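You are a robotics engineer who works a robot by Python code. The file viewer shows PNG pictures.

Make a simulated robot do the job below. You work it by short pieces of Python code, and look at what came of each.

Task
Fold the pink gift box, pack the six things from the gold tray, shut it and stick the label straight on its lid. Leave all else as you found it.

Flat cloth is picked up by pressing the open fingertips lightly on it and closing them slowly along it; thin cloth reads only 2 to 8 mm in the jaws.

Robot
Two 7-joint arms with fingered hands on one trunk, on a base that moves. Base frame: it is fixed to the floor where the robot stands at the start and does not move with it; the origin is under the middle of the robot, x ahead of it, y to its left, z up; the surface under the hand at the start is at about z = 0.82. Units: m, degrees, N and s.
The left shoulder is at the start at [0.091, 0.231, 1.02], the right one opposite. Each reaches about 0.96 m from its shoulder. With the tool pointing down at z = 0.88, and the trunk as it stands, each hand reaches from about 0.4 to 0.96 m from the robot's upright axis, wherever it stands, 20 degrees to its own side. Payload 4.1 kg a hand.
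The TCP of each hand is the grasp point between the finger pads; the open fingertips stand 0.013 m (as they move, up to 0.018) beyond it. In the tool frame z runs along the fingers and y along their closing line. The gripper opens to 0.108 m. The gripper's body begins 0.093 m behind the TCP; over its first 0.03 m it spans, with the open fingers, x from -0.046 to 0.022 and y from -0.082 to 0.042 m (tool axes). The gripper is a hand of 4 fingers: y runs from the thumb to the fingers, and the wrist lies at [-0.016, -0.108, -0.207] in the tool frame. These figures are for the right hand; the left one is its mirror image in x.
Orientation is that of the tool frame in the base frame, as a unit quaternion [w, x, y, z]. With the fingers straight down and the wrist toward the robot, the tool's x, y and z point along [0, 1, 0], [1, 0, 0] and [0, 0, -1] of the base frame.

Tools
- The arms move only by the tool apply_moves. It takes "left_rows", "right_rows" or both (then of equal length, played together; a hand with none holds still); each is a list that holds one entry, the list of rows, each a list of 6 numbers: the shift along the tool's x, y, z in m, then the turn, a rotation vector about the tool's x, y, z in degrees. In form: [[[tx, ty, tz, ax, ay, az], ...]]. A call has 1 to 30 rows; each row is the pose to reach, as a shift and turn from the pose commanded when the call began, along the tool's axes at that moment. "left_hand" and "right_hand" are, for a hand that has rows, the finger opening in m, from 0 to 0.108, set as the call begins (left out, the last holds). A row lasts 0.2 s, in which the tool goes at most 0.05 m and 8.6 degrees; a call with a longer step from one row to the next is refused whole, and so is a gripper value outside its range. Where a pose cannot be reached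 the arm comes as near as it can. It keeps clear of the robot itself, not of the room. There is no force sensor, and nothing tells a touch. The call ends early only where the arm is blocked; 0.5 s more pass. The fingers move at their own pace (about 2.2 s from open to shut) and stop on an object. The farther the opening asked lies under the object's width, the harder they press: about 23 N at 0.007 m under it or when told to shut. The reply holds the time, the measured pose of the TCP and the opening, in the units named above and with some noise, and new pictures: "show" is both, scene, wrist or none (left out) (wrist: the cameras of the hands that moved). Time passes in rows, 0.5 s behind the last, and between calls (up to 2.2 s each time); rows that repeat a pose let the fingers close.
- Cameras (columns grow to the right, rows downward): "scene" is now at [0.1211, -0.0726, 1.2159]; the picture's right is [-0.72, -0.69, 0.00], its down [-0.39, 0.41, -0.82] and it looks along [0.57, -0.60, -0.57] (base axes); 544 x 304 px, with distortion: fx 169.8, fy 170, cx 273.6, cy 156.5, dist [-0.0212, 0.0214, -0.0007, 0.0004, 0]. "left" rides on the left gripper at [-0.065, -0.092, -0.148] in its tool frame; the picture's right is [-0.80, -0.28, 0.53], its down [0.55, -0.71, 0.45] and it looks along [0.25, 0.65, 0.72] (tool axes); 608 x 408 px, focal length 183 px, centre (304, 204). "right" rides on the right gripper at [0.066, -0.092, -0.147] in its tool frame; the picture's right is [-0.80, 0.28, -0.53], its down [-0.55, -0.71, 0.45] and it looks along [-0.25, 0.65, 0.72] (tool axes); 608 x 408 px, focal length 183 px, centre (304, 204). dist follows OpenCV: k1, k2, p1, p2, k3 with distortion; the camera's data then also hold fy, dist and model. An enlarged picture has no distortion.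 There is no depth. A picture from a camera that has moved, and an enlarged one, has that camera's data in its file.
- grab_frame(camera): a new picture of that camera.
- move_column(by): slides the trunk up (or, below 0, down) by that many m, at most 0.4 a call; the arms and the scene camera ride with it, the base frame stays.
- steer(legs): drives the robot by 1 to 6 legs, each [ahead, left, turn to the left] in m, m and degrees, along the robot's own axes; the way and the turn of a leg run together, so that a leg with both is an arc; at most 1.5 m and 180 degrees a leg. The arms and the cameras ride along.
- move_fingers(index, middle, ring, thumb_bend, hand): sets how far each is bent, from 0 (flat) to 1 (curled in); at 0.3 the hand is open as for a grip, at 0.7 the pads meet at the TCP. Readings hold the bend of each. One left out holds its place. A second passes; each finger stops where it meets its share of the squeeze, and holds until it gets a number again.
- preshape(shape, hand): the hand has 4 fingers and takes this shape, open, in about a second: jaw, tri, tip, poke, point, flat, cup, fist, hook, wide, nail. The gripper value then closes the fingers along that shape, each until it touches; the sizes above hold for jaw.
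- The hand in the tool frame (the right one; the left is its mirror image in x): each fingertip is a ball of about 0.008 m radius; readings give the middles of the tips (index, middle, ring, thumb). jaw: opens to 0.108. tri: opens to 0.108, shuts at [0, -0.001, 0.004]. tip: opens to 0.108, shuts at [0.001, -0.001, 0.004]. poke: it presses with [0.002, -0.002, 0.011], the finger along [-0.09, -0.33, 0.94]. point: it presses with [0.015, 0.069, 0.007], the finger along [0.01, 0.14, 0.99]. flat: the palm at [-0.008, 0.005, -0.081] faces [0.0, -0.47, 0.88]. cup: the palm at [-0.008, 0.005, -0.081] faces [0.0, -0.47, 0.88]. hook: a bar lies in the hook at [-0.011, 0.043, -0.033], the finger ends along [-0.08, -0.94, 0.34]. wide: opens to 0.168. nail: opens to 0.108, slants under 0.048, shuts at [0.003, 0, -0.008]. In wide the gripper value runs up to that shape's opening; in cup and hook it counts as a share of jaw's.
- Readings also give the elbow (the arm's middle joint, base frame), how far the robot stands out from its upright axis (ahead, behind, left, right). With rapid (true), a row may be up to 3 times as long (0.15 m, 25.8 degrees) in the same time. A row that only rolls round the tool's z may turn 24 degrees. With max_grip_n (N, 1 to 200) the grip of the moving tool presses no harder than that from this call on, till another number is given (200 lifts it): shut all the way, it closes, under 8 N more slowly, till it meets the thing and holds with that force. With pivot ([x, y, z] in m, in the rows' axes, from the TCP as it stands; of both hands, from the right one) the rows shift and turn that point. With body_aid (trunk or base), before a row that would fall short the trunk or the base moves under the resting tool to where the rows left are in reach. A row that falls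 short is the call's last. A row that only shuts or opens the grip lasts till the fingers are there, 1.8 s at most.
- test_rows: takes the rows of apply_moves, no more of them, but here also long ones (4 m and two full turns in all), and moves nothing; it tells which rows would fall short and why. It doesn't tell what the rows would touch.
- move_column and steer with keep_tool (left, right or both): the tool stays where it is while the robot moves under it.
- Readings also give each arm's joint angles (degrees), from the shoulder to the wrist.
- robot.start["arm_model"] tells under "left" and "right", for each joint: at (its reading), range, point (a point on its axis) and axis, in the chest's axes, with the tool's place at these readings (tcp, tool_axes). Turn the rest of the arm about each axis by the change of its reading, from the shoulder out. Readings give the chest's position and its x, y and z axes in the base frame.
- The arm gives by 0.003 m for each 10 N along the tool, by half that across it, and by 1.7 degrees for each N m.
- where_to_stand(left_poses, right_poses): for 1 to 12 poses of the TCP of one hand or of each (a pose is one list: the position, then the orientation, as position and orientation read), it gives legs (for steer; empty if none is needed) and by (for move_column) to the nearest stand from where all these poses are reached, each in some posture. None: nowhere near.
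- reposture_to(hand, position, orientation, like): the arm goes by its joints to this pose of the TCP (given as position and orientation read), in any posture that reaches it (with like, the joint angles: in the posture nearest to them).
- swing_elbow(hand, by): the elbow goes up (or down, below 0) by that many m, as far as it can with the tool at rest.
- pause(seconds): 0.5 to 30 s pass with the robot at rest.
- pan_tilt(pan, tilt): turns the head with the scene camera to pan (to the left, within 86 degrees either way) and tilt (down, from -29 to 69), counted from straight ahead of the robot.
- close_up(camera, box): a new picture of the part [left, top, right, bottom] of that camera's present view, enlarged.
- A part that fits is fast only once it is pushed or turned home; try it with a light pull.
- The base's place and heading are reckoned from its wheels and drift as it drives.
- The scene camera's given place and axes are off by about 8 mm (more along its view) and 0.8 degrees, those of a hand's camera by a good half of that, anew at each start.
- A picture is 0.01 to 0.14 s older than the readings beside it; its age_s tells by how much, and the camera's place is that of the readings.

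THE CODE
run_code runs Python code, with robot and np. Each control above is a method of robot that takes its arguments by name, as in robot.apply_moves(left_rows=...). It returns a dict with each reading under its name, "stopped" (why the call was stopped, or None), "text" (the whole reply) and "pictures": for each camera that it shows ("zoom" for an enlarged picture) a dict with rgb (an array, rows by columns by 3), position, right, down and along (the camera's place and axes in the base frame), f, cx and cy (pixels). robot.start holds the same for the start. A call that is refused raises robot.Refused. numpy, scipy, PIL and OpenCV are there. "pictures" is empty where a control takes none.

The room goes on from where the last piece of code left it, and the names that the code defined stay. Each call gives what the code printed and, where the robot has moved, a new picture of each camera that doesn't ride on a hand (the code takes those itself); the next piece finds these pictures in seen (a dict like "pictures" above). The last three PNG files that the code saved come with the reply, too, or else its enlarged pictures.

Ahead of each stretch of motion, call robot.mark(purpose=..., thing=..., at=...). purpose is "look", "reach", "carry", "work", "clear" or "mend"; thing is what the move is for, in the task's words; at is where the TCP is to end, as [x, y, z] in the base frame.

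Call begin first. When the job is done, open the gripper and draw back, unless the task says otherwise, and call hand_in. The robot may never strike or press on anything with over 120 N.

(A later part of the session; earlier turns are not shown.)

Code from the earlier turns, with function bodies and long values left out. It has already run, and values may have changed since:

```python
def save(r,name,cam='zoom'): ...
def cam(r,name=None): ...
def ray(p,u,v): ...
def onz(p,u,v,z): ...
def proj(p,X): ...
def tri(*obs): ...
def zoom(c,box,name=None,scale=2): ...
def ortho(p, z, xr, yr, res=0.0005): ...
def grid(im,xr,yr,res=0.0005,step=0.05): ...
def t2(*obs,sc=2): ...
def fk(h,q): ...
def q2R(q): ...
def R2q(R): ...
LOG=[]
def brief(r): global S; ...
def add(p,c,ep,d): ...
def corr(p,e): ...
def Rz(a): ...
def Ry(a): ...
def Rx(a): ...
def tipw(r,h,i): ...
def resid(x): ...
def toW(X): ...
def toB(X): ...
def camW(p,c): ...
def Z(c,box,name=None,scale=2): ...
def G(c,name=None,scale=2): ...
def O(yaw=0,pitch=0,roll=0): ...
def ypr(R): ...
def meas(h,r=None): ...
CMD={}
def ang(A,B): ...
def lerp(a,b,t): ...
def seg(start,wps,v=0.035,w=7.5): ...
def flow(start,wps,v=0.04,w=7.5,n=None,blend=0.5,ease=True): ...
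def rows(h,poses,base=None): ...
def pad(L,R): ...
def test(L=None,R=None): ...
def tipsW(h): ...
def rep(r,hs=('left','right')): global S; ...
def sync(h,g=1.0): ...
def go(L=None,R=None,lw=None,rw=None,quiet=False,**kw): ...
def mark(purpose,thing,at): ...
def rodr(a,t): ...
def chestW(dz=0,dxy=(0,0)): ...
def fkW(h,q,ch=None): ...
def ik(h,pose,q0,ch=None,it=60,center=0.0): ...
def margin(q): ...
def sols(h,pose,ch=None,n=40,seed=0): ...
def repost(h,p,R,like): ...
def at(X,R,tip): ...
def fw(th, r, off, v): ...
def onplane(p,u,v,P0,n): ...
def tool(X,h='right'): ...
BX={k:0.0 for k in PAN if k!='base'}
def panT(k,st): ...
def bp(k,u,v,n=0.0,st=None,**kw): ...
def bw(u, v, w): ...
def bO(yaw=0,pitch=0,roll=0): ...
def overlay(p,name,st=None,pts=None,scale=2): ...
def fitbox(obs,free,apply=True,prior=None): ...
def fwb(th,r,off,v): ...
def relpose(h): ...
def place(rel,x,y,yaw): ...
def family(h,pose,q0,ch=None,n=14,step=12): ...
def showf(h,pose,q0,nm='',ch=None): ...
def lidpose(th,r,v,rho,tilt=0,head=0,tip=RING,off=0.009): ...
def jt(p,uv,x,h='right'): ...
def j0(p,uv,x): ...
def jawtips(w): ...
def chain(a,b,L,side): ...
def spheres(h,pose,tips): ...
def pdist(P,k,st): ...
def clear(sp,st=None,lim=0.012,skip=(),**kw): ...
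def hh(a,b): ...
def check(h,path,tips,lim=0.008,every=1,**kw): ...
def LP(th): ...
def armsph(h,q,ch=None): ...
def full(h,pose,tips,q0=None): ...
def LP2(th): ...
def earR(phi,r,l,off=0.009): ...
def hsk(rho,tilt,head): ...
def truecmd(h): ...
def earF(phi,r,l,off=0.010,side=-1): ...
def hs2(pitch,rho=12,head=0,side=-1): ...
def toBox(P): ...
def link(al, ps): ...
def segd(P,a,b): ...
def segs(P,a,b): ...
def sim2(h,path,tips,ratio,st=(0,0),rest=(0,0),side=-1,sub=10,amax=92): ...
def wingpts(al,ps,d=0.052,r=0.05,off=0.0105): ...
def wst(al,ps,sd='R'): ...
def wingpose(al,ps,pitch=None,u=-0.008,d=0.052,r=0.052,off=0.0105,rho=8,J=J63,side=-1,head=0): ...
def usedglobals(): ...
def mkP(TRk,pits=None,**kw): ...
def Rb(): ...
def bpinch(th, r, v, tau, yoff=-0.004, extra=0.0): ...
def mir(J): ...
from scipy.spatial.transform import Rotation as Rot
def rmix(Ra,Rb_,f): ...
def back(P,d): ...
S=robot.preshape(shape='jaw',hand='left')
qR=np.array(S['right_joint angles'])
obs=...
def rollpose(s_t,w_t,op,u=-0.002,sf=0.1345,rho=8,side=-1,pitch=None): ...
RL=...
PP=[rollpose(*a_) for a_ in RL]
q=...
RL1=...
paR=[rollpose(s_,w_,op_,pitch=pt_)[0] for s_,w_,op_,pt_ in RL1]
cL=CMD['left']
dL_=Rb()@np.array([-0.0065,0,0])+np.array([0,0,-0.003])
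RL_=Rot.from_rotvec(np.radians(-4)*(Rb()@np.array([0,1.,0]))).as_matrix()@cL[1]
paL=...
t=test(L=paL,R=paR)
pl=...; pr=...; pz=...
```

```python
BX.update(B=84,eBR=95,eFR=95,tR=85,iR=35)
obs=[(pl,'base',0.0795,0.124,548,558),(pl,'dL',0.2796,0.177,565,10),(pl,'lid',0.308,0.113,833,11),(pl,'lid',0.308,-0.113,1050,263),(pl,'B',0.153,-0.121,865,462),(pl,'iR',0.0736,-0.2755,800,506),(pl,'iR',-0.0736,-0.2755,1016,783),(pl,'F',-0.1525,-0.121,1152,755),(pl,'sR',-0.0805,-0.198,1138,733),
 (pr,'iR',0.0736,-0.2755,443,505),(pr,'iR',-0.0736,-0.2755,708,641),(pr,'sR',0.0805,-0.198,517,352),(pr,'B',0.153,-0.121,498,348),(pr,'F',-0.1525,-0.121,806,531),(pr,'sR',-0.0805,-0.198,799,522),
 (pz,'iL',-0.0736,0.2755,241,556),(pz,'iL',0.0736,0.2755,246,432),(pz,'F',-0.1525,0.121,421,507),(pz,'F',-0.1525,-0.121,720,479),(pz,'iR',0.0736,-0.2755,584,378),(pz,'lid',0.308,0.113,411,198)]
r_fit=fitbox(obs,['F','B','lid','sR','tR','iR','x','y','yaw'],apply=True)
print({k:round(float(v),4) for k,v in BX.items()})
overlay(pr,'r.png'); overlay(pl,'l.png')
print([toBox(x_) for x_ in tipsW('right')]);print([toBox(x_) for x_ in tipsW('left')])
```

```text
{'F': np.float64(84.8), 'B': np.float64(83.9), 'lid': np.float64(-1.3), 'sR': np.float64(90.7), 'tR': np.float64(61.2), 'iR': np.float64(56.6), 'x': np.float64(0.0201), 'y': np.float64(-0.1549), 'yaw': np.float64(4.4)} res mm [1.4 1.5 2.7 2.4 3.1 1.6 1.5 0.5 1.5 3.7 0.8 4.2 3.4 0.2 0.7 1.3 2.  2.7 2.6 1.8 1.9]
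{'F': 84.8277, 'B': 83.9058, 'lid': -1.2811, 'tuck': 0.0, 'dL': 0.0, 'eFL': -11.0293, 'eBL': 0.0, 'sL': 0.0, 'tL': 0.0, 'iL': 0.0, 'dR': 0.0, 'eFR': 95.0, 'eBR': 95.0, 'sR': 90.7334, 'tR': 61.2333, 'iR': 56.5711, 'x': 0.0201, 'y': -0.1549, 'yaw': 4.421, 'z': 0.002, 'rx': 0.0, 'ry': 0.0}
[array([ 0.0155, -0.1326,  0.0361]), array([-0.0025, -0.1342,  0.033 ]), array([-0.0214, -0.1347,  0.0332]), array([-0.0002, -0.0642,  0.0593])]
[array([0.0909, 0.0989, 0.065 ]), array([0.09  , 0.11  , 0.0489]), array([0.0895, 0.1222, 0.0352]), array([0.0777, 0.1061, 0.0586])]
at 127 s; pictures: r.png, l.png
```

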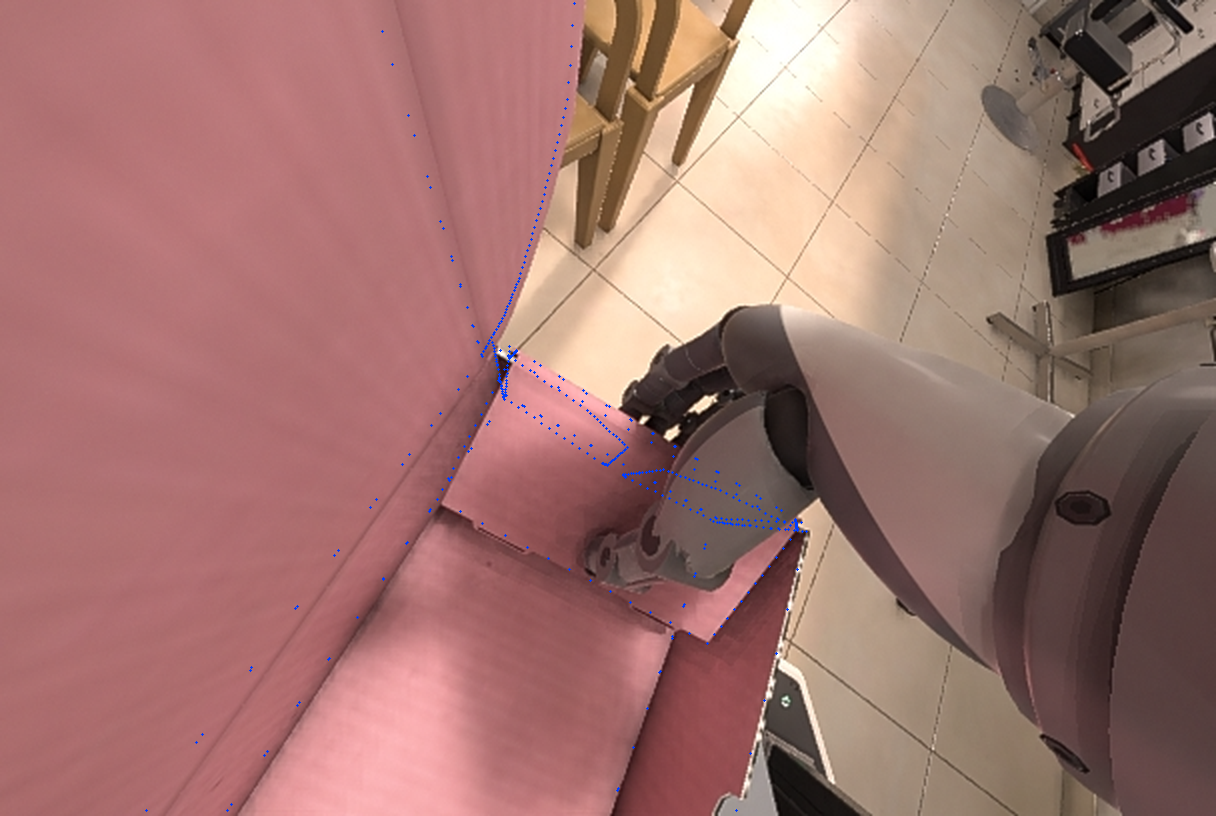

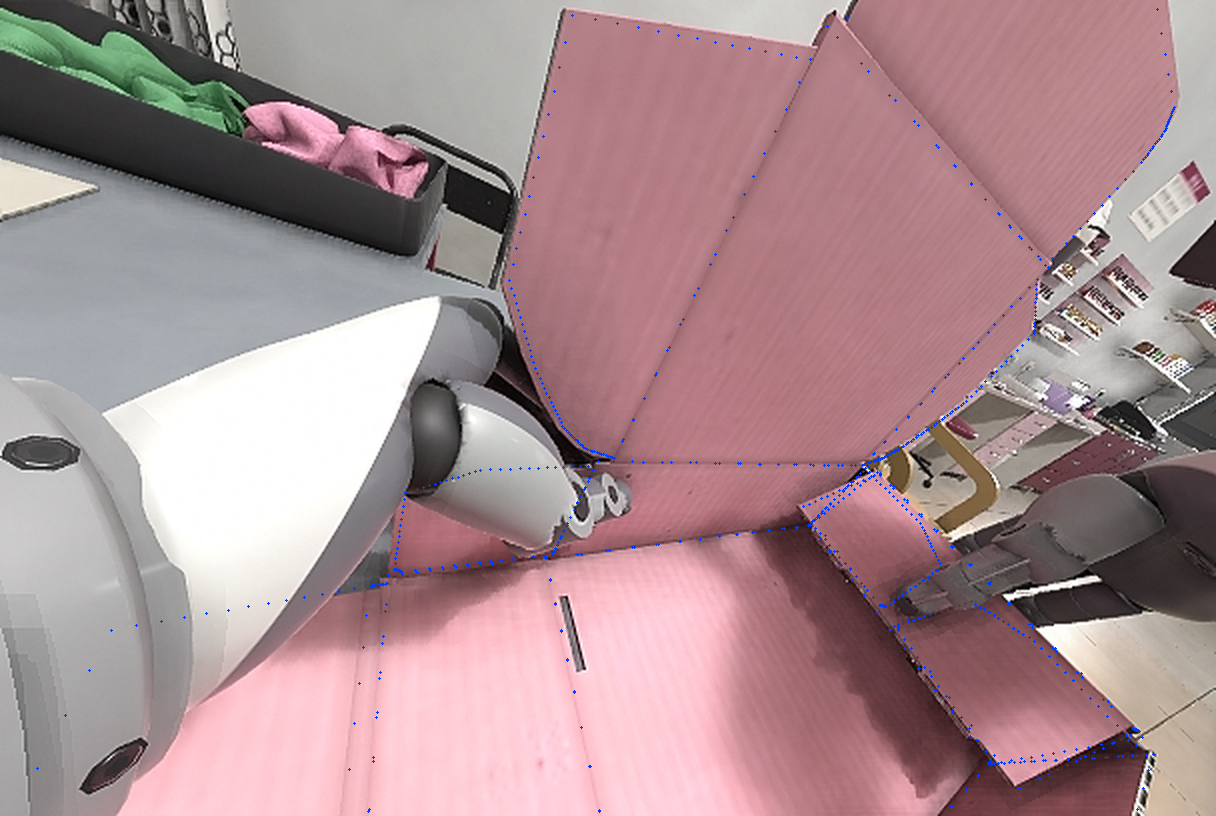

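```python
def tcpW(s_,w_,pitch,u=0.0,rho=8,side=-1): return (bw(u,side*s_,w_),hs2(pitch,rho,0,side))
print(toBox(CMD['right'][0]))
paR=[tcpW(0.110,0.046,-16,0.002),tcpW(0.1155,0.042,-13,0.001),tcpW(0.120,0.039,-10,0.0005),tcpW(0.1228,0.037,-7.5),tcpW(0.1235,0.036,-5.5),tcpW(0.1235,0.036,-5),tcpW(0.1235,0.036,-5)]
t=test(R=paR)
if 'short' not in t['text']:
    mark('work','right inner wall of the pink gift box',paR[-1][0])
    go(R=paR,rw=0.0)
    pz=Z('scene',[235,60,385,190],'z.png'); pr=G('right','r.png'); pl=G('left','l.png')
    print(S['text'][:200])
    print([toBox(x_) for x_ in tipsW('right')])
```

```text
[ 0.003  -0.1028  0.05  ]
every row is in reach
right fingertips at the last pose, as now bent (base frame): [[0.54, -0.897, 0.85], [0.522, -0.897, 0.847], [0.503, -0.895, 0.848], [0.533, -0.824, 0.855]]
t 128.8 stopped None chest z 1.1899
  l [ 0.0968 -0.0401  0.0579] [ -0.6   4.1 -59.1] err mm [0.2 1.6 3.5] deg 0.3 w 0.0 jaw [0.7, 0.71, 0.71, 0.68]
     tips [[-0.0101, 0.0045, 0.0036], [0.0098, 0.0036, 0.0041], [0.0283, 0.0023, 0.0002], [-0.0009, -0.0094, 0.0023]] q [50.9, 38.6, -58.6, 79.5, -117.7, 15.9, -110.2] elb [-0.23  0.4   0.2 ]
  r [ 0.0306 -0.2777  0.0358] [-85.5  -5.2   7.8] err mm [ 0.9  0.3 -0.2] deg 0.3 w 0.0282 jaw [0.68, 0.67, 0.69, 0.55]
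     tips [[0.0101, 0.0099, 0.0047], [-0.0095, 0.012, 0.0043], [-0.0285, 0.0092, 0.0012], [-0.0041, -0.0404, 0.003]] q [66.1, 50.7, -68.2, 89.9, -126.4, 102.8, -42.1] elb [-0.21 -0.46  0.32]
clock: 128.8
left_position: [0.6367, -0.6373, 0.8779]
left_orientation: [0.341, 0.654, 0.573, -0.357]
left_grip_width: 0.0
left_shape: jaw
left_bend: [0.7, 0.71, 0.71, 0.68]
left_fingertips: [[-0.0101
[array([ 0.0117, -0.1327,  0.0317]), array([-0.0077, -0.1348,  0.0292]), array([-0.027 , -0.1324,  0.0299]), array([-0.0033, -0.0828,  0.0359])]
at 129 s; pictures: scene, z.png, r.png, l.png
```

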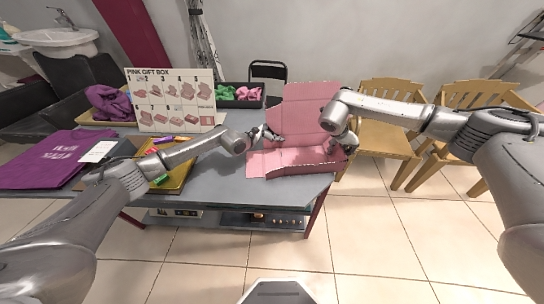

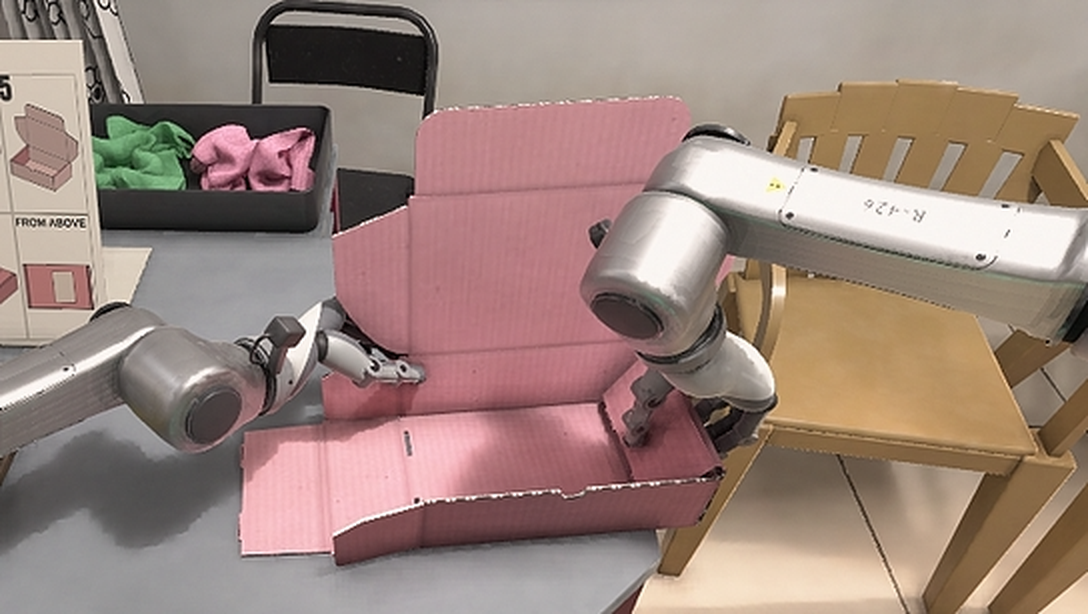

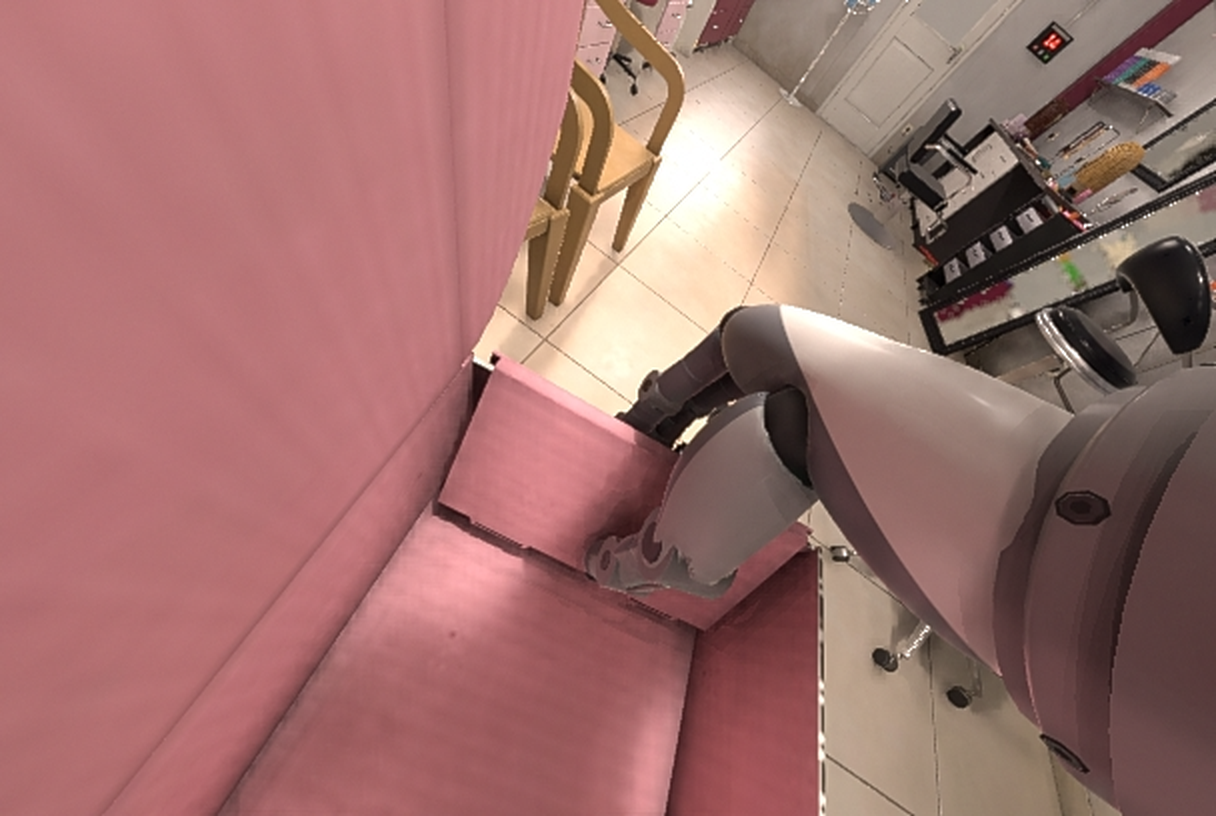

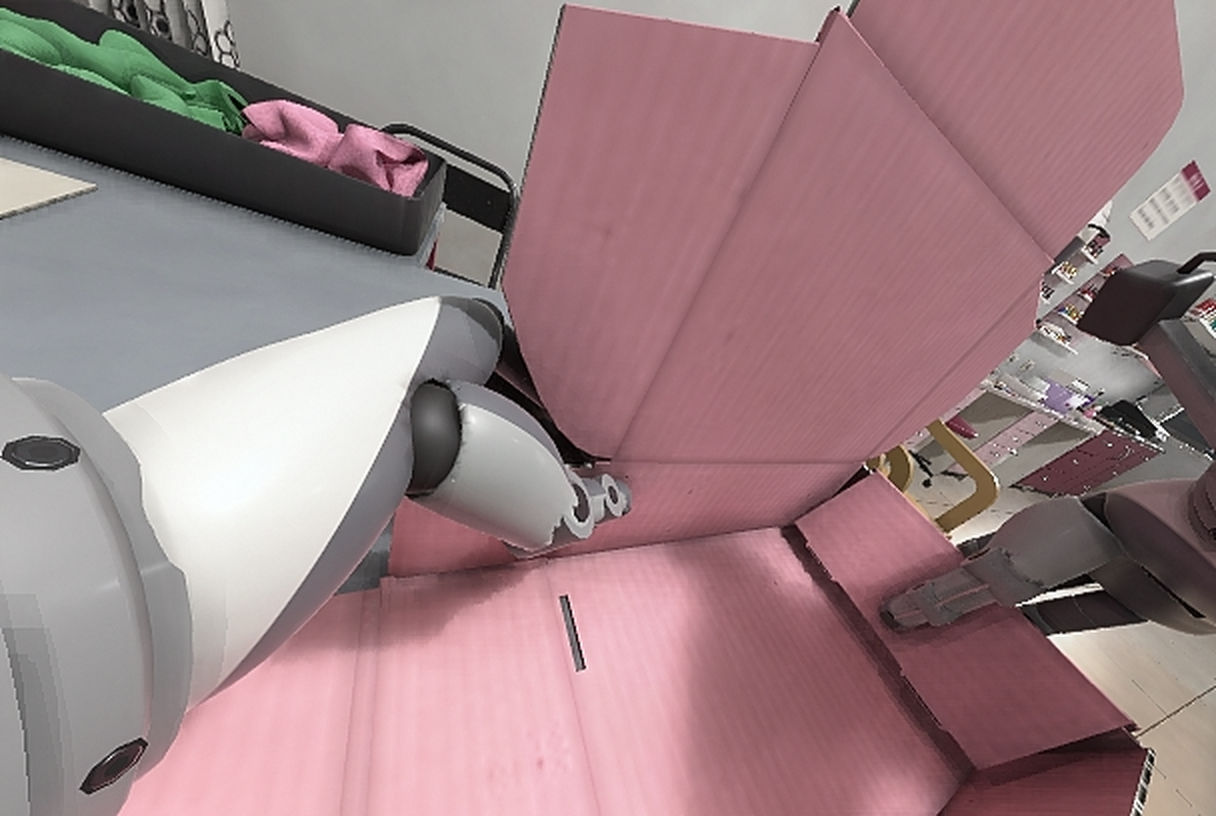

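```python
print(type(LOG),len(LOG))
for e in LOG[:60]:
    s_=str(e)
    print(s_[:160].replace('\n',' '))
print(S['text'])
```

```text
rientation: [-0.002, 0.76, 0.65, 0.0]\nleft_grip_width: 0.1077\nleft_shap
{'stopped': None, 'text': 'clock: 12.5\nleft_position: [0.5946, -0.6784, 1.2192]\nleft_orientation: [-0.002, 0.76, 0.65, 0.0]\nleft_grip_width: 0.1077\nleft_sha
{'stopped': None, 'text': 'clock: 13.4\nleft_position: [0.5948, -0.6781, 1.2192]\nleft_orientation: [-0.002, 0.76, 0.65, 0.0]\nleft_grip_width: 0.1077\nleft_sha
{'stopped': None, 'text': "clock: 16.9\nleft_position: [0.5616, -0.5219, 0.8499]\nleft_orientation: [0.001, 0.952, 0.306, 0.0]\nleft_grip_width: 0.0596\nleft_sh
{'stopped': None, 'text': "clock: 18.2\nleft_position: [0.5634, -0.5229, 0.8365]\nleft_orientation: [0.002, 0.952, 0.305, 0.001]\nleft_grip_width: 0.0602\nleft_
{'stopped': None, 'text': "clock: 19.4\nleft_position: [0.5631, -0.5228, 0.8368]\nleft_orientation: [0.0, 0.952, 0.306, 0.001]\nleft_grip_width: 0.0601\nleft_sh
{'stopped': None, 'text': "clock: 21.1\nleft_position: [0.5638, -0.5232, 0.8357]\nleft_orientation: [0.001, 0.952, 0.306, 0.001]\nleft_grip_width: 0.0607\nleft_
{'stopped': None, 'text': "clock: 23.1\nleft_position: [0.4857, -0.4696, 0.881]\nleft_orientation: [-0.18, 0.94, 0.284, -0.056]\nleft_grip_width: 0.0599\nleft_s
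{'stopped': None, 'text': 'clock: 24.0\nleft_position: [0.4858, -0.4696, 0.8809]\nleft_orientation: [-0.18, 0.94, 0.284, -0.056]\nleft_grip_width: 0.1037\nleft_
{'stopped': None, 'text': "clock: 27.8\nleft_position: [0.4969, -0.5761, 0.8516]\nleft_orientation: [-0.181, 0.955, 0.23, -0.042]\nleft_grip_width: 0.1037\nleft
{'stopped': None, 'text': "clock: 30.5\nleft_position: [0.5096, -0.5186, 0.847]\nleft_orientation: [-0.174, 0.948, 0.264, -0.044]\nleft_grip_width: 0.1037\nleft
{'stopped': None, 'text': "clock: 32.5\nleft_position: [0.4998, -0.5633, 0.8458]\nleft_orientation: [-0.164, 0.955, 0.244, -0.036]\nleft_grip_width: 0.1037\nlef
{'stopped': None, 'text': "clock: 34.7\nleft_position: [0.4858, -0.6751, 0.8451]\nleft_orientation: [-0.166, 0.968, 0.183, -0.029]\nleft_grip_width: 0.1037\nlef
{'stopped': None, 'text': "clock: 36.6\nleft_position: [0.4814, -0.5961, 0.8465]\nleft_orientation: [-0.17, 0.956, 0.234, -0.04]\nleft_grip_width: 0.1037\nleft_
{'stopped': None, 'text': "clock: 39.3\nleft_position: [0.4864, -0.5973, 0.8483]\nleft_orientation: [-0.163, 0.954, 0.248, -0.035]\nleft_grip_width: 0.0\nleft_s
{'stopped': None, 'text': "clock: 40.8\nleft_position: [0.4847, -0.594, 0.8479]\nleft_orientation: [-0.164, 0.955, 0.245, -0.037]\nleft_grip_width: 0.0\nleft_sh
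{'stopped': None, 'text': "clock: 42.5\nleft_position: [0.4834, -0.5933, 0.8478]\nleft_orientation: [-0.166, 0.955, 0.242, -0.039]\nleft_grip_width: 0.0\nleft_s
{'stopped': None, 'text': "clock: 46.0\nleft_position: [0.5205, -0.6145, 0.8485]\nleft_orientation: [-0.186, 0.945, 0.265, -0.048]\nleft_grip_width: 0.0\nleft_s
{'stopped': None, 'text': "clock: 47.8\nleft_position: [0.5203, -0.6156, 0.8493]\nleft_orientation: [-0.178, 0.947, 0.262, -0.045]\nleft_grip_width: 0.0\nleft_s
{'stopped': None, 'text': 'clock: 48.6\nleft_position: [0.5192, -0.6171, 0.8501]\nleft_orientation: [-0.179, 0.948, 0.26, -0.046]\nleft_grip_width: 0.0\nleft_sh
{'stopped': None, 'text': "clock: 50.1\nleft_position: [0.5187, -0.6167, 0.85]\nleft_orientation: [-0.179, 0.948, 0.258, -0.046]\nleft_grip_width: 0.0\nleft_sha
{'stopped': None, 'text': "clock: 55.5\nleft_position: [0.4698, -0.6264, 0.8818]\nleft_orientation: [-0.148, 0.933, 0.325, -0.053]\nleft_grip_width: 0.0\nleft_s
{'stopped': None, 'text': "clock: 62.9\nleft_position: [0.4412, -0.6886, 0.815]\nleft_orientation: [-0.044, 0.892, 0.449, -0.022]\nleft_grip_width: 0.0\nleft_sh
{'stopped': None, 'text': "clock: 65.8\nleft_position: [0.4403, -0.6896, 0.8163]\nleft_orientation: [-0.038, 0.892, 0.45, -0.02]\nleft_grip_width: 0.0\nleft_sha
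{'stopped': None, 'text': "clock: 68.0\nleft_position: [0.43, -0.7136, 0.7998]\nleft_orientation: [0.019, 0.834, 0.552, 0.011]\nleft_grip_width: 0.0\nleft_shape
{'stopped': None, 'text': "clock: 71.2\nleft_position: [0.4458, -0.6852, 0.8215]\nleft_orientation: [-0.055, 0.902, 0.428, -0.024]\nleft_grip_width: 0.0\nleft_s
{'stopped': None, 'text': "clock: 75.0\nleft_position: [0.4454, -0.685, 0.8211]\nleft_orientation: [-0.055, 0.902, 0.427, -0.025]\nleft_grip_width: 0.0\nleft_sh
{'stopped': None, 'text': "clock: 80.4\nleft_position: [0.5147, -0.6426, 0.8361]\nleft_orientation: [-0.133, 0.954, 0.268, -0.035]\nleft_grip_width: 0.0\nleft_s
{'stopped': None, 'text': "clock: 82.7\nleft_position: [0.5166, -0.6434, 0.8362]\nleft_orientation: [-0.13, 0.953, 0.27, -0.035]\nleft_grip_width: 0.0\nleft_sha
{'stopped': 'stopped in row 6 (right hand): the arm was blocked; the commanded pose is now the measured one', 'text': "clock: 84.6\nleft_position: [0.5214, -0.6
{'stopped': None, 'text': 'clock: 90.2\nleft_position: [0.5168, -0.6492, 0.8543]\nleft_orientation: [-0.194, 0.939, 0.279, -0.06]\nleft_grip_width: 0.0\nleft_sh
{'stopped': None, 'text': "clock: 92.9\nleft_position: [0.5173, -0.6492, 0.8542]\nleft_orientation: [-0.193, 0.939, 0.279, -0.059]\nleft_grip_width: 0.0\nleft_s
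{'stopped': None, 'text': "clock: 96.6\nleft_position: [0.4939, -0.6707, 0.8209]\nleft_orientation: [-0.06, 0.95, 0.306, -0.019]\nleft_grip_width: 0.0\nleft_sha
{'stopped': None, 'text': "clock: 97.8\nleft_position: [0.4939, -0.6713, 0.8203]\nleft_orientation: [-0.059, 0.95, 0.307, -0.018]\nleft_grip_width: 0.0\nleft_sh
{'stopped': None, 'text': "clock: 106.6\nleft_position: [0.4941, -0.6713, 0.8205]\nleft_orientation: [-0.058, 0.95, 0.306, -0.019]\nleft_grip_width: 0.0\nleft_s
{'stopped': None, 'text': "clock: 110.3\nleft_position: [0.4937, -0.6709, 0.8202]\nleft_orientation: [-0.058, 0.95, 0.306, -0.019]\nleft_grip_width: 0.0\nleft_s
{'stopped': None, 'text': "clock: 113.3\nleft_position: [0.4936, -0.6709, 0.8204]\nleft_orientation: [-0.058, 0.95, 0.306, -0.019]\nleft_grip_width: 0.0\nleft_s
{'stopped': None, 'text': "clock: 116.2\nleft_position: [0.5999, -0.5343, 0.9559]\nleft_orientation: [0.024, 0.772, 0.545, -0.328]\nleft_grip_width: 0.0\nleft_s
{'stopped': None, 'text': 'clock: 117.2\nleft_position: [0.5998, -0.5344, 0.9559]\nleft_orientation: [0.023, 0.772, 0.545, -0.327]\nleft_grip_width: 0.1046\nlef
{'stopped': None, 'text': "clock: 120.5\nleft_position: [0.6756, -0.6426, 0.8682]\nleft_orientation: [0.112, 0.518, 0.664, -0.528]\nleft_grip_width: 0.0301\nlef
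{'stopped': None, 'text': "clock: 124.8\nleft_position: [0.6447, -0.6387, 0.8795]\nleft_orientation: [0.319, 0.644, 0.584, -0.378]\nleft_grip_width: 0.0\nleft_s
{'stopped': None, 'text': "clock: 126.8\nleft_position: [0.6373, -0.6379, 0.8795]\nleft_orientation: [0.342, 0.654, 0.572, -0.357]\nleft_grip_width: 0.0\nleft_s
{'stopped': None, 'text': "clock: 128.8\nleft_position: [0.6367, -0.6373, 0.8779]\nleft_orientation: [0.341, 0.654, 0.573, -0.357]\nleft_grip_width: 0.0\nleft_s
clock: 128.8
left_position: [0.6367, -0.6373, 0.8779]
left_orientation: [0.341, 0.654, 0.573, -0.357]
left_grip_width: 0.0
left_shape: jaw
left_bend: [0.7, 0.71, 0.71, 0.68]
left_fingertips: [[-0.0101, 0.0045, 0.0036], [0.0098, 0.0036, 0.0041], [0.0283, 0.0023, 0.0002], [-0.0009, -0.0094, 0.0023]]
left_joint angles: [50.9, 38.6, -58.6, 79.5, -117.7, 15.9, -110.2]
left_elbow: [0.3872, -0.1522, 1.0221]
right_position: [0.5329, -0.8611, 0.8558]
right_orientation: [-0.042, 0.996, -0.039, 0.07]
right_grip_width: 0.0282
right_shape: jaw
right_bend: [0.68, 0.67, 0.69, 0.55]
right_fingertips: [[0.0101, 0.0099, 0.0047], [-0.0095, 0.012, 0.0043], [-0.0285, 0.0092, 0.0012], [-0.0041, -0.0404, 0.003]]
right_joint angles: [66.1, 50.7, -68.2, 89.9, -126.4, 102.8, -42.1]
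right_elbow: [0.2697, -1.0065, 1.1388]
right joints allow a turn about the tool's z of: [270.0, -110.0]
trunk travel left (down, up): [-0.699, 0.241]
robot x, y, heading: [-0.0511, -0.4975, -8.7]
stands out: [0.753, 0.289, 0.491, 0.523]
chest position: [-0.0519, -0.4983, 1.1899]
chest axes: [[0.9876, -0.157, -0.0035], [0.157, 0.9876, 0.0001], [0.0035, -0.0007, 1.0]]
head pan, tilt: [0.0, 48.1]
at 129 s; pictures: none, as the robot has not moved
```

```python
mark('work','right inner wall of the pink gift box',CMD['right'][0])
go(R=[CMD['right']]*3,rw=0.0,max_grip_n=200)
pz=Z('scene',[235,60,385,190],'z.png'); pr=G('right','r.png'); pl=G('left','l.png')
print([toBox(x_) for x_ in tipsW('right')])
```

```text
t 129.8 stopped None chest z 1.1892
  l [ 0.0988 -0.0389  0.0584] [ -0.5   4.1 -58.9] err mm [2.2 2.8 4. ] deg 0.1 w 0.0 jaw [0.7, 0.71, 0.71, 0.68]
     tips [[-0.0112, 0.0054, 0.0037], [0.0106, 0.0031, 0.0029], [0.0283, 0.0023, 0.0002], [-0.0009, -0.0094, 0.0023]] q [50.9, 38.7, -58.7, 79.5, -117.4, 15.8, -110.3] elb [-0.23  0.4   0.2 ]
  r [ 0.0296 -0.2805  0.0353] [-85.6  -4.8   7.7] err mm [-0.  -2.5 -0.7] deg 0.3 w 0.0049 jaw [0.71, 0.72, 0.71, 0.58]
     tips [[0.0074, 0.0005, 0.0035], [-0.0084, 0.0026, 0.0034], [-0.0277, 0.0049, -0.0015], [-0.0002, -0.0191, 0.002]] q [66.0, 50.8, -68.4, 90.0, -126.6, 102.9, -42.1] elb [-0.2  -0.46  0.32]
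[array([ 0.0076, -0.1262,  0.0328]), array([-0.0081, -0.1283,  0.0306]), array([-0.0278, -0.131 ,  0.0327]), array([-0.0004, -0.1068,  0.0349])]
at 130 s; pictures: scene, z.png, r.png, l.png
```

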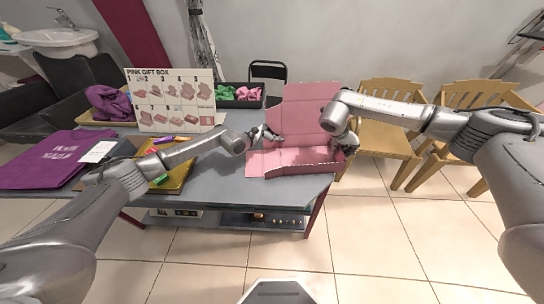

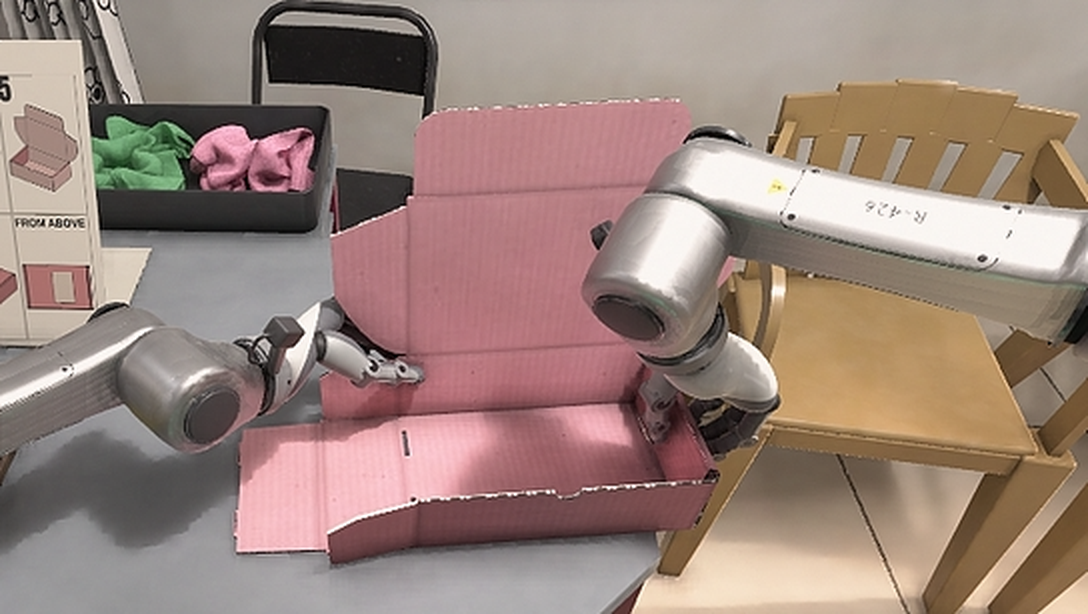

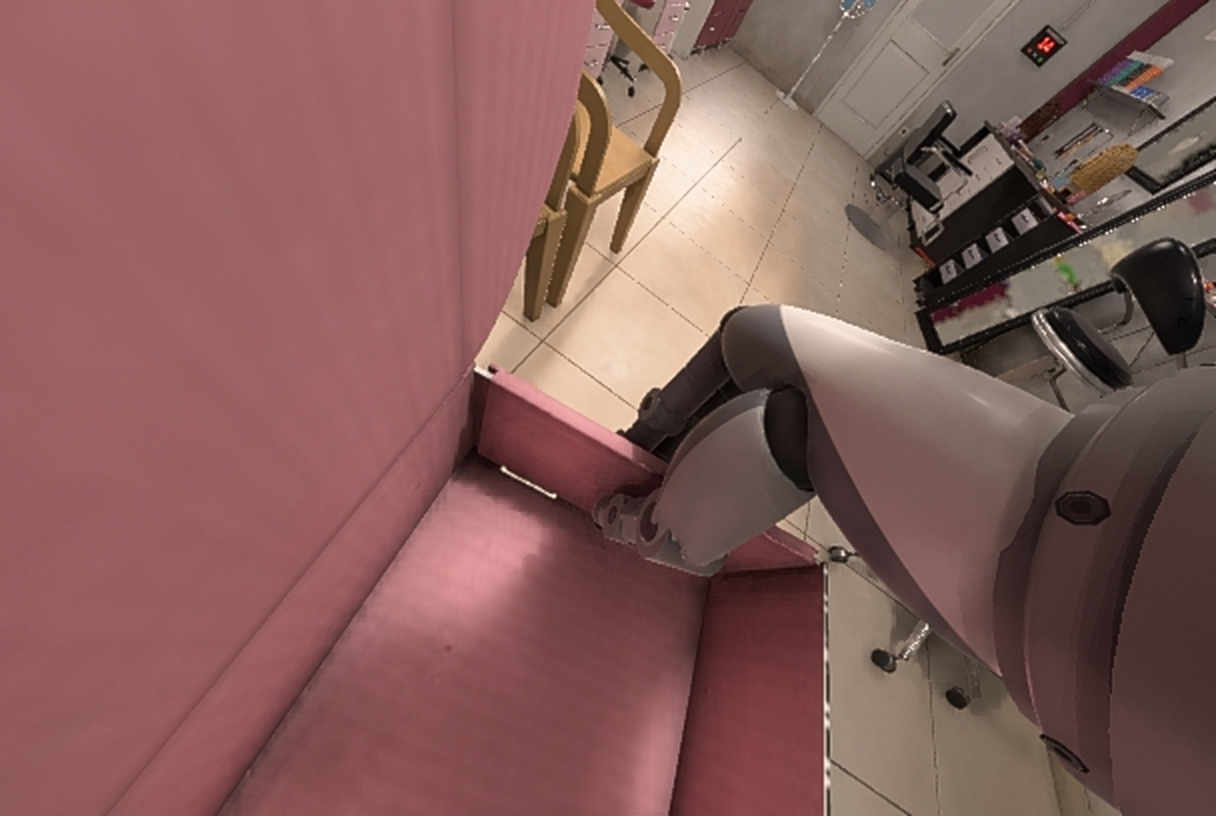

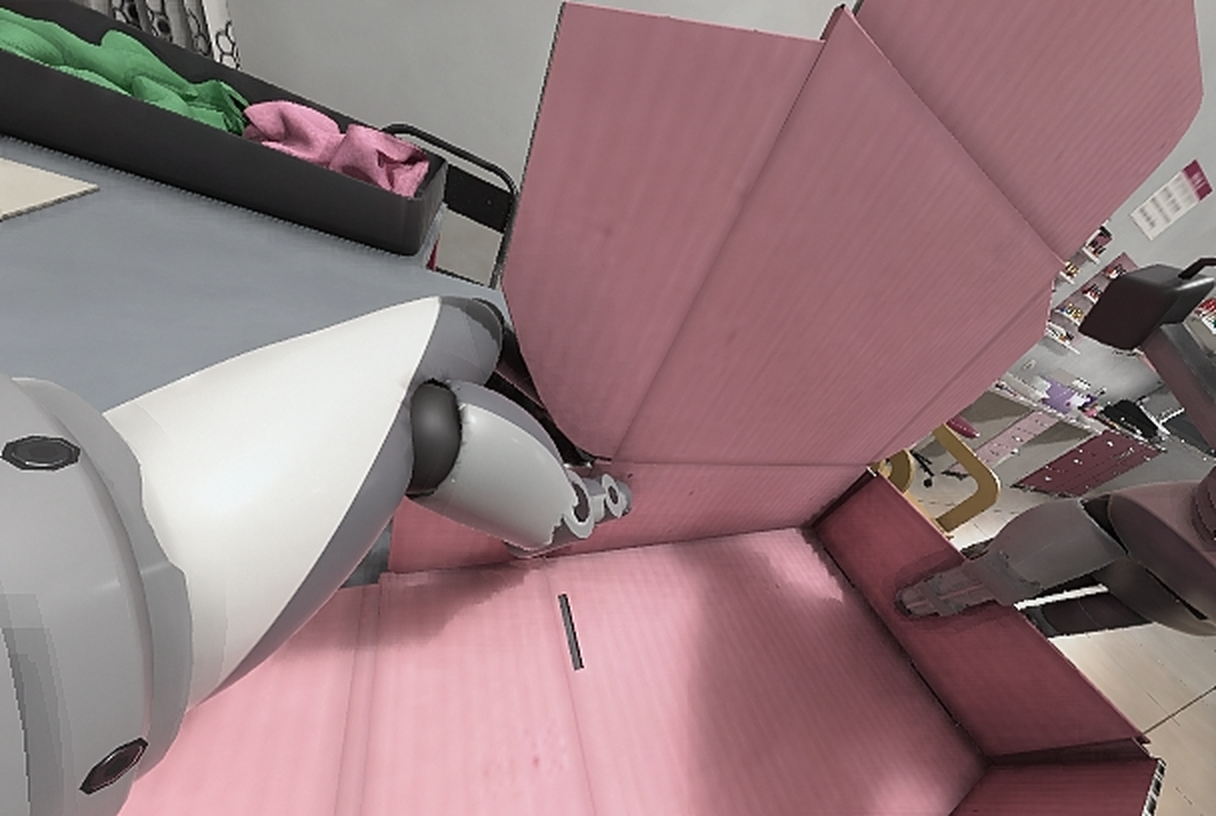

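```python
print([l for l in S['text'].split('\n') if not l.startswith(('left_','right_'))])
print([k for k in S.keys()])
z1=Z('right',[225,170,325,270],'z1.png'); z2=Z('left',[390,220,590,408],'z2.png')
```

```text
['clock: 129.8', "right joints allow a turn about the tool's z of: [270.0, -110.0]", 'trunk travel left (down, up): [-0.699, 0.241]', 'robot x, y, heading: [-0.0512, -0.4975, -8.7]', 'stands out: [0.753, 0.289, 0.491, 0.524]', 'chest position: [-0.0512, -0.5003, 1.1892]', 'chest axes: [[0.9876, -0.1571, -0.0034], [0.1571, 0.9876, 0.0007], [0.0032, -0.0012, 1.0]]', 'head pan, tilt: [0.0, 48.1]']
['stopped', 'text', 'clock', 'left_position', 'left_orientation', 'left_grip_width', 'left_shape', 'left_bend', 'left_fingertips', 'left_joint angles', 'left_elbow', 'right_position', 'right_orientation', 'right_grip_width', 'right_shape', 'right_bend', 'right_fingertips', 'right_joint angles', 'right_elbow', "right joints allow a turn about the tool's z of", 'trunk travel left (down, up)', 'robot x, y, heading', 'stands out', 'chest position', 'chest axes', 'head pan, tilt', 'pictures']
at 130 s; pictures: z1.png, z2.png
```

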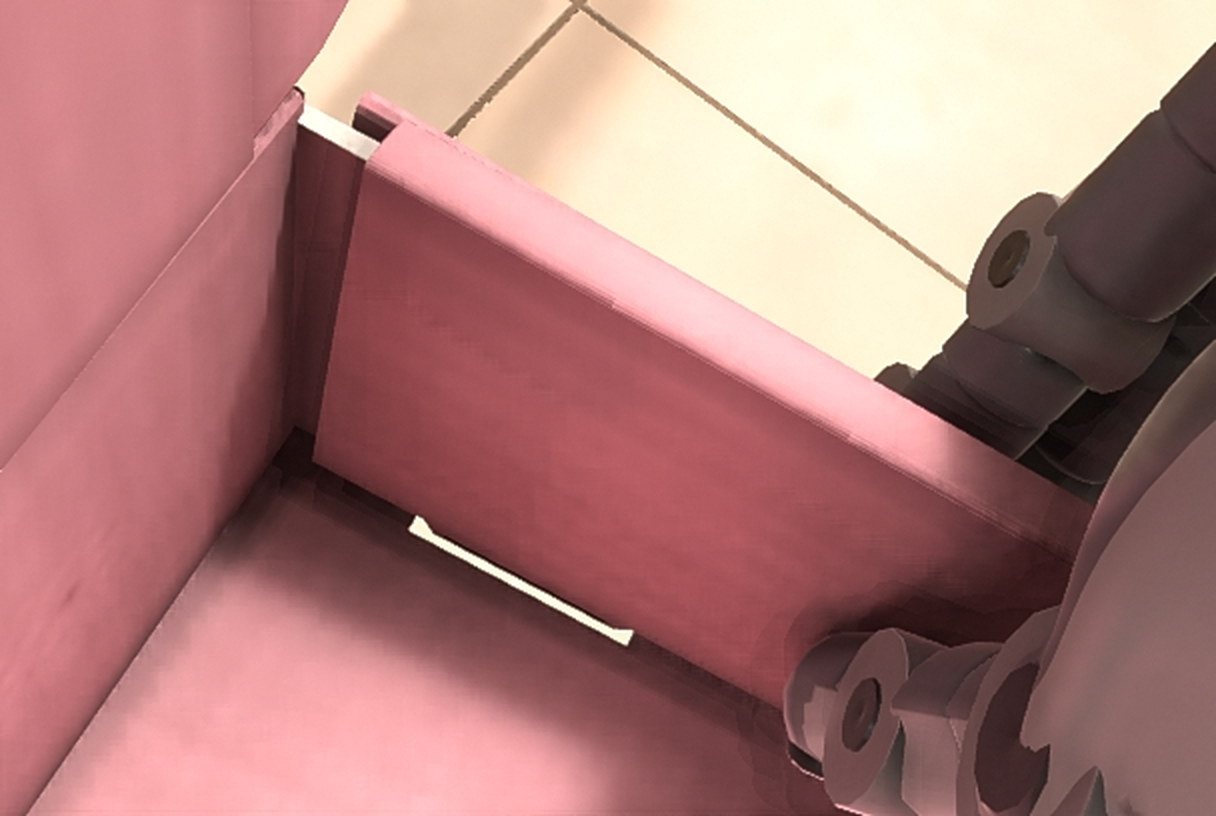

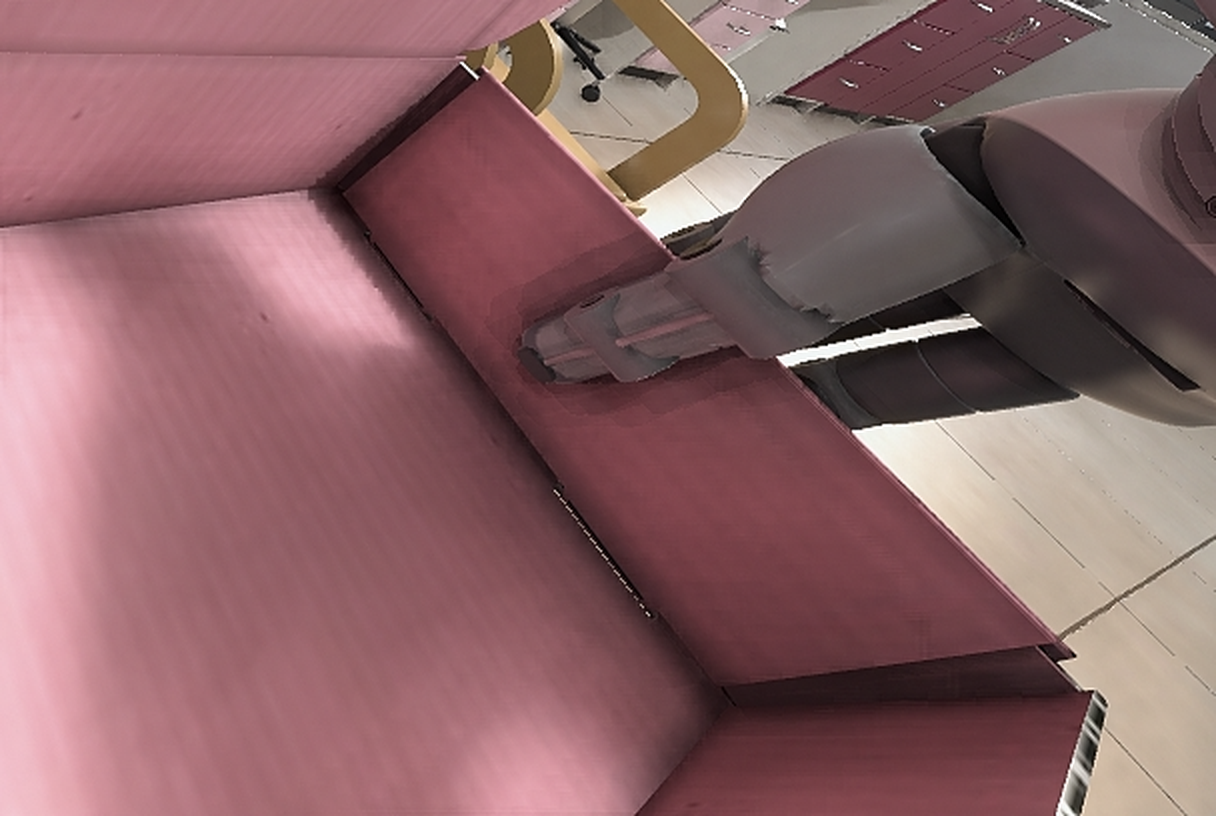

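```python
BX.update(B=86,eBR=90,eFR=90,tR=90,iR=90,sR=90)
obs=[(pl,'base',0.0795,0.124,545,556),(pl,'dL',0.2796,0.177,565,2),(pl,'lid',0.308,0.113,843,6),(pl,'lid',0.308,-0.113,1064,263),(pl,'B',0.153,-0.121,868,465),(pl,'F',-0.1525,-0.121,1162,760),(pl,'sR',-0.0805,-0.198,1148,740),(pl,'iR',-0.0736,-0.2755,985,757),
 (pr,'sR',0.0805,-0.198,494,368),(pr,'B',0.153,-0.121,477,364),(pr,'F',-0.1525,-0.121,826,565),(pr,'sR',-0.0805,-0.198,818,553),(pr,'iR',0.0736,-0.2755,479,453),
 (pz,'iL',-0.0736,0.2755,236,553),(pz,'iL',0.0736,0.2755,242,429),(pz,'F',-0.1525,0.121,416,504),(pz,'F',-0.1525,-0.121,716,481),(pz,'lid',0.308,0.113,409,197),(pz,'eFL',-0.135,0.196,328,533)]
r_fit=fitbox(obs,['F','B','lid','sR','eFL','x','y','yaw'],apply=True)
print({k:round(float(v),4) for k,v in BX.items()})
print([toBox(x_) for x_ in tipsW('right')]);print([toBox(x_) for x_ in tipsW('left')])
ps_=G('scene','s.png')
im=ortho(ps_,0.0,(-0.25,0.45),(-0.35,0.85),res=0.001)
from PIL import Image
gi=grid(im,(-0.25,0.45),(-0.35,0.85),res=0.001)
(gi if isinstance(gi,Image.Image) else Image.fromarray(gi)).save('o.png')
```

```text
{'F': np.float64(85.4), 'B': np.float64(84.5), 'lid': np.float64(-1.1), 'sR': np.float64(90.4), 'eFL': np.float64(-10.9), 'x': np.float64(0.0189), 'y': np.float64(-0.153), 'yaw': np.float64(3.6)} res mm [1.4 0.8 2.3 3.1 3.7 1.9 3.  1.9 3.8 3.8 1.8 1.  2.6 0.7 1.9 2.4 1.8 1.4 2.1]
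{'F': 85.3765, 'B': 84.4685, 'lid': -1.1215, 'tuck': 0.0, 'dL': 0.0, 'eFL': -10.9278, 'eBL': 0.0, 'sL': 0.0, 'tL': 0.0, 'iL': 0.0, 'dR': 0.0, 'eFR': 90.0, 'eBR': 90.0, 'sR': 90.4372, 'tR': 90.0, 'iR': 90.0, 'x': 0.0189, 'y': -0.153, 'yaw': 3.6245, 'z': 0.002, 'rx': 0.0, 'ry': 0.0}
[array([ 0.0105, -0.128 ,  0.0328]), array([-0.0051, -0.1303,  0.0306]), array([-0.0249, -0.1333,  0.0327]), array([ 0.0023, -0.1087,  0.0349])]
[array([0.092 , 0.0998, 0.0663]), array([0.0905, 0.1118, 0.0479]), array([0.0903, 0.1232, 0.0342]), array([0.0776, 0.1065, 0.0576])]
at 130 s; pictures: s.png, o.png
```

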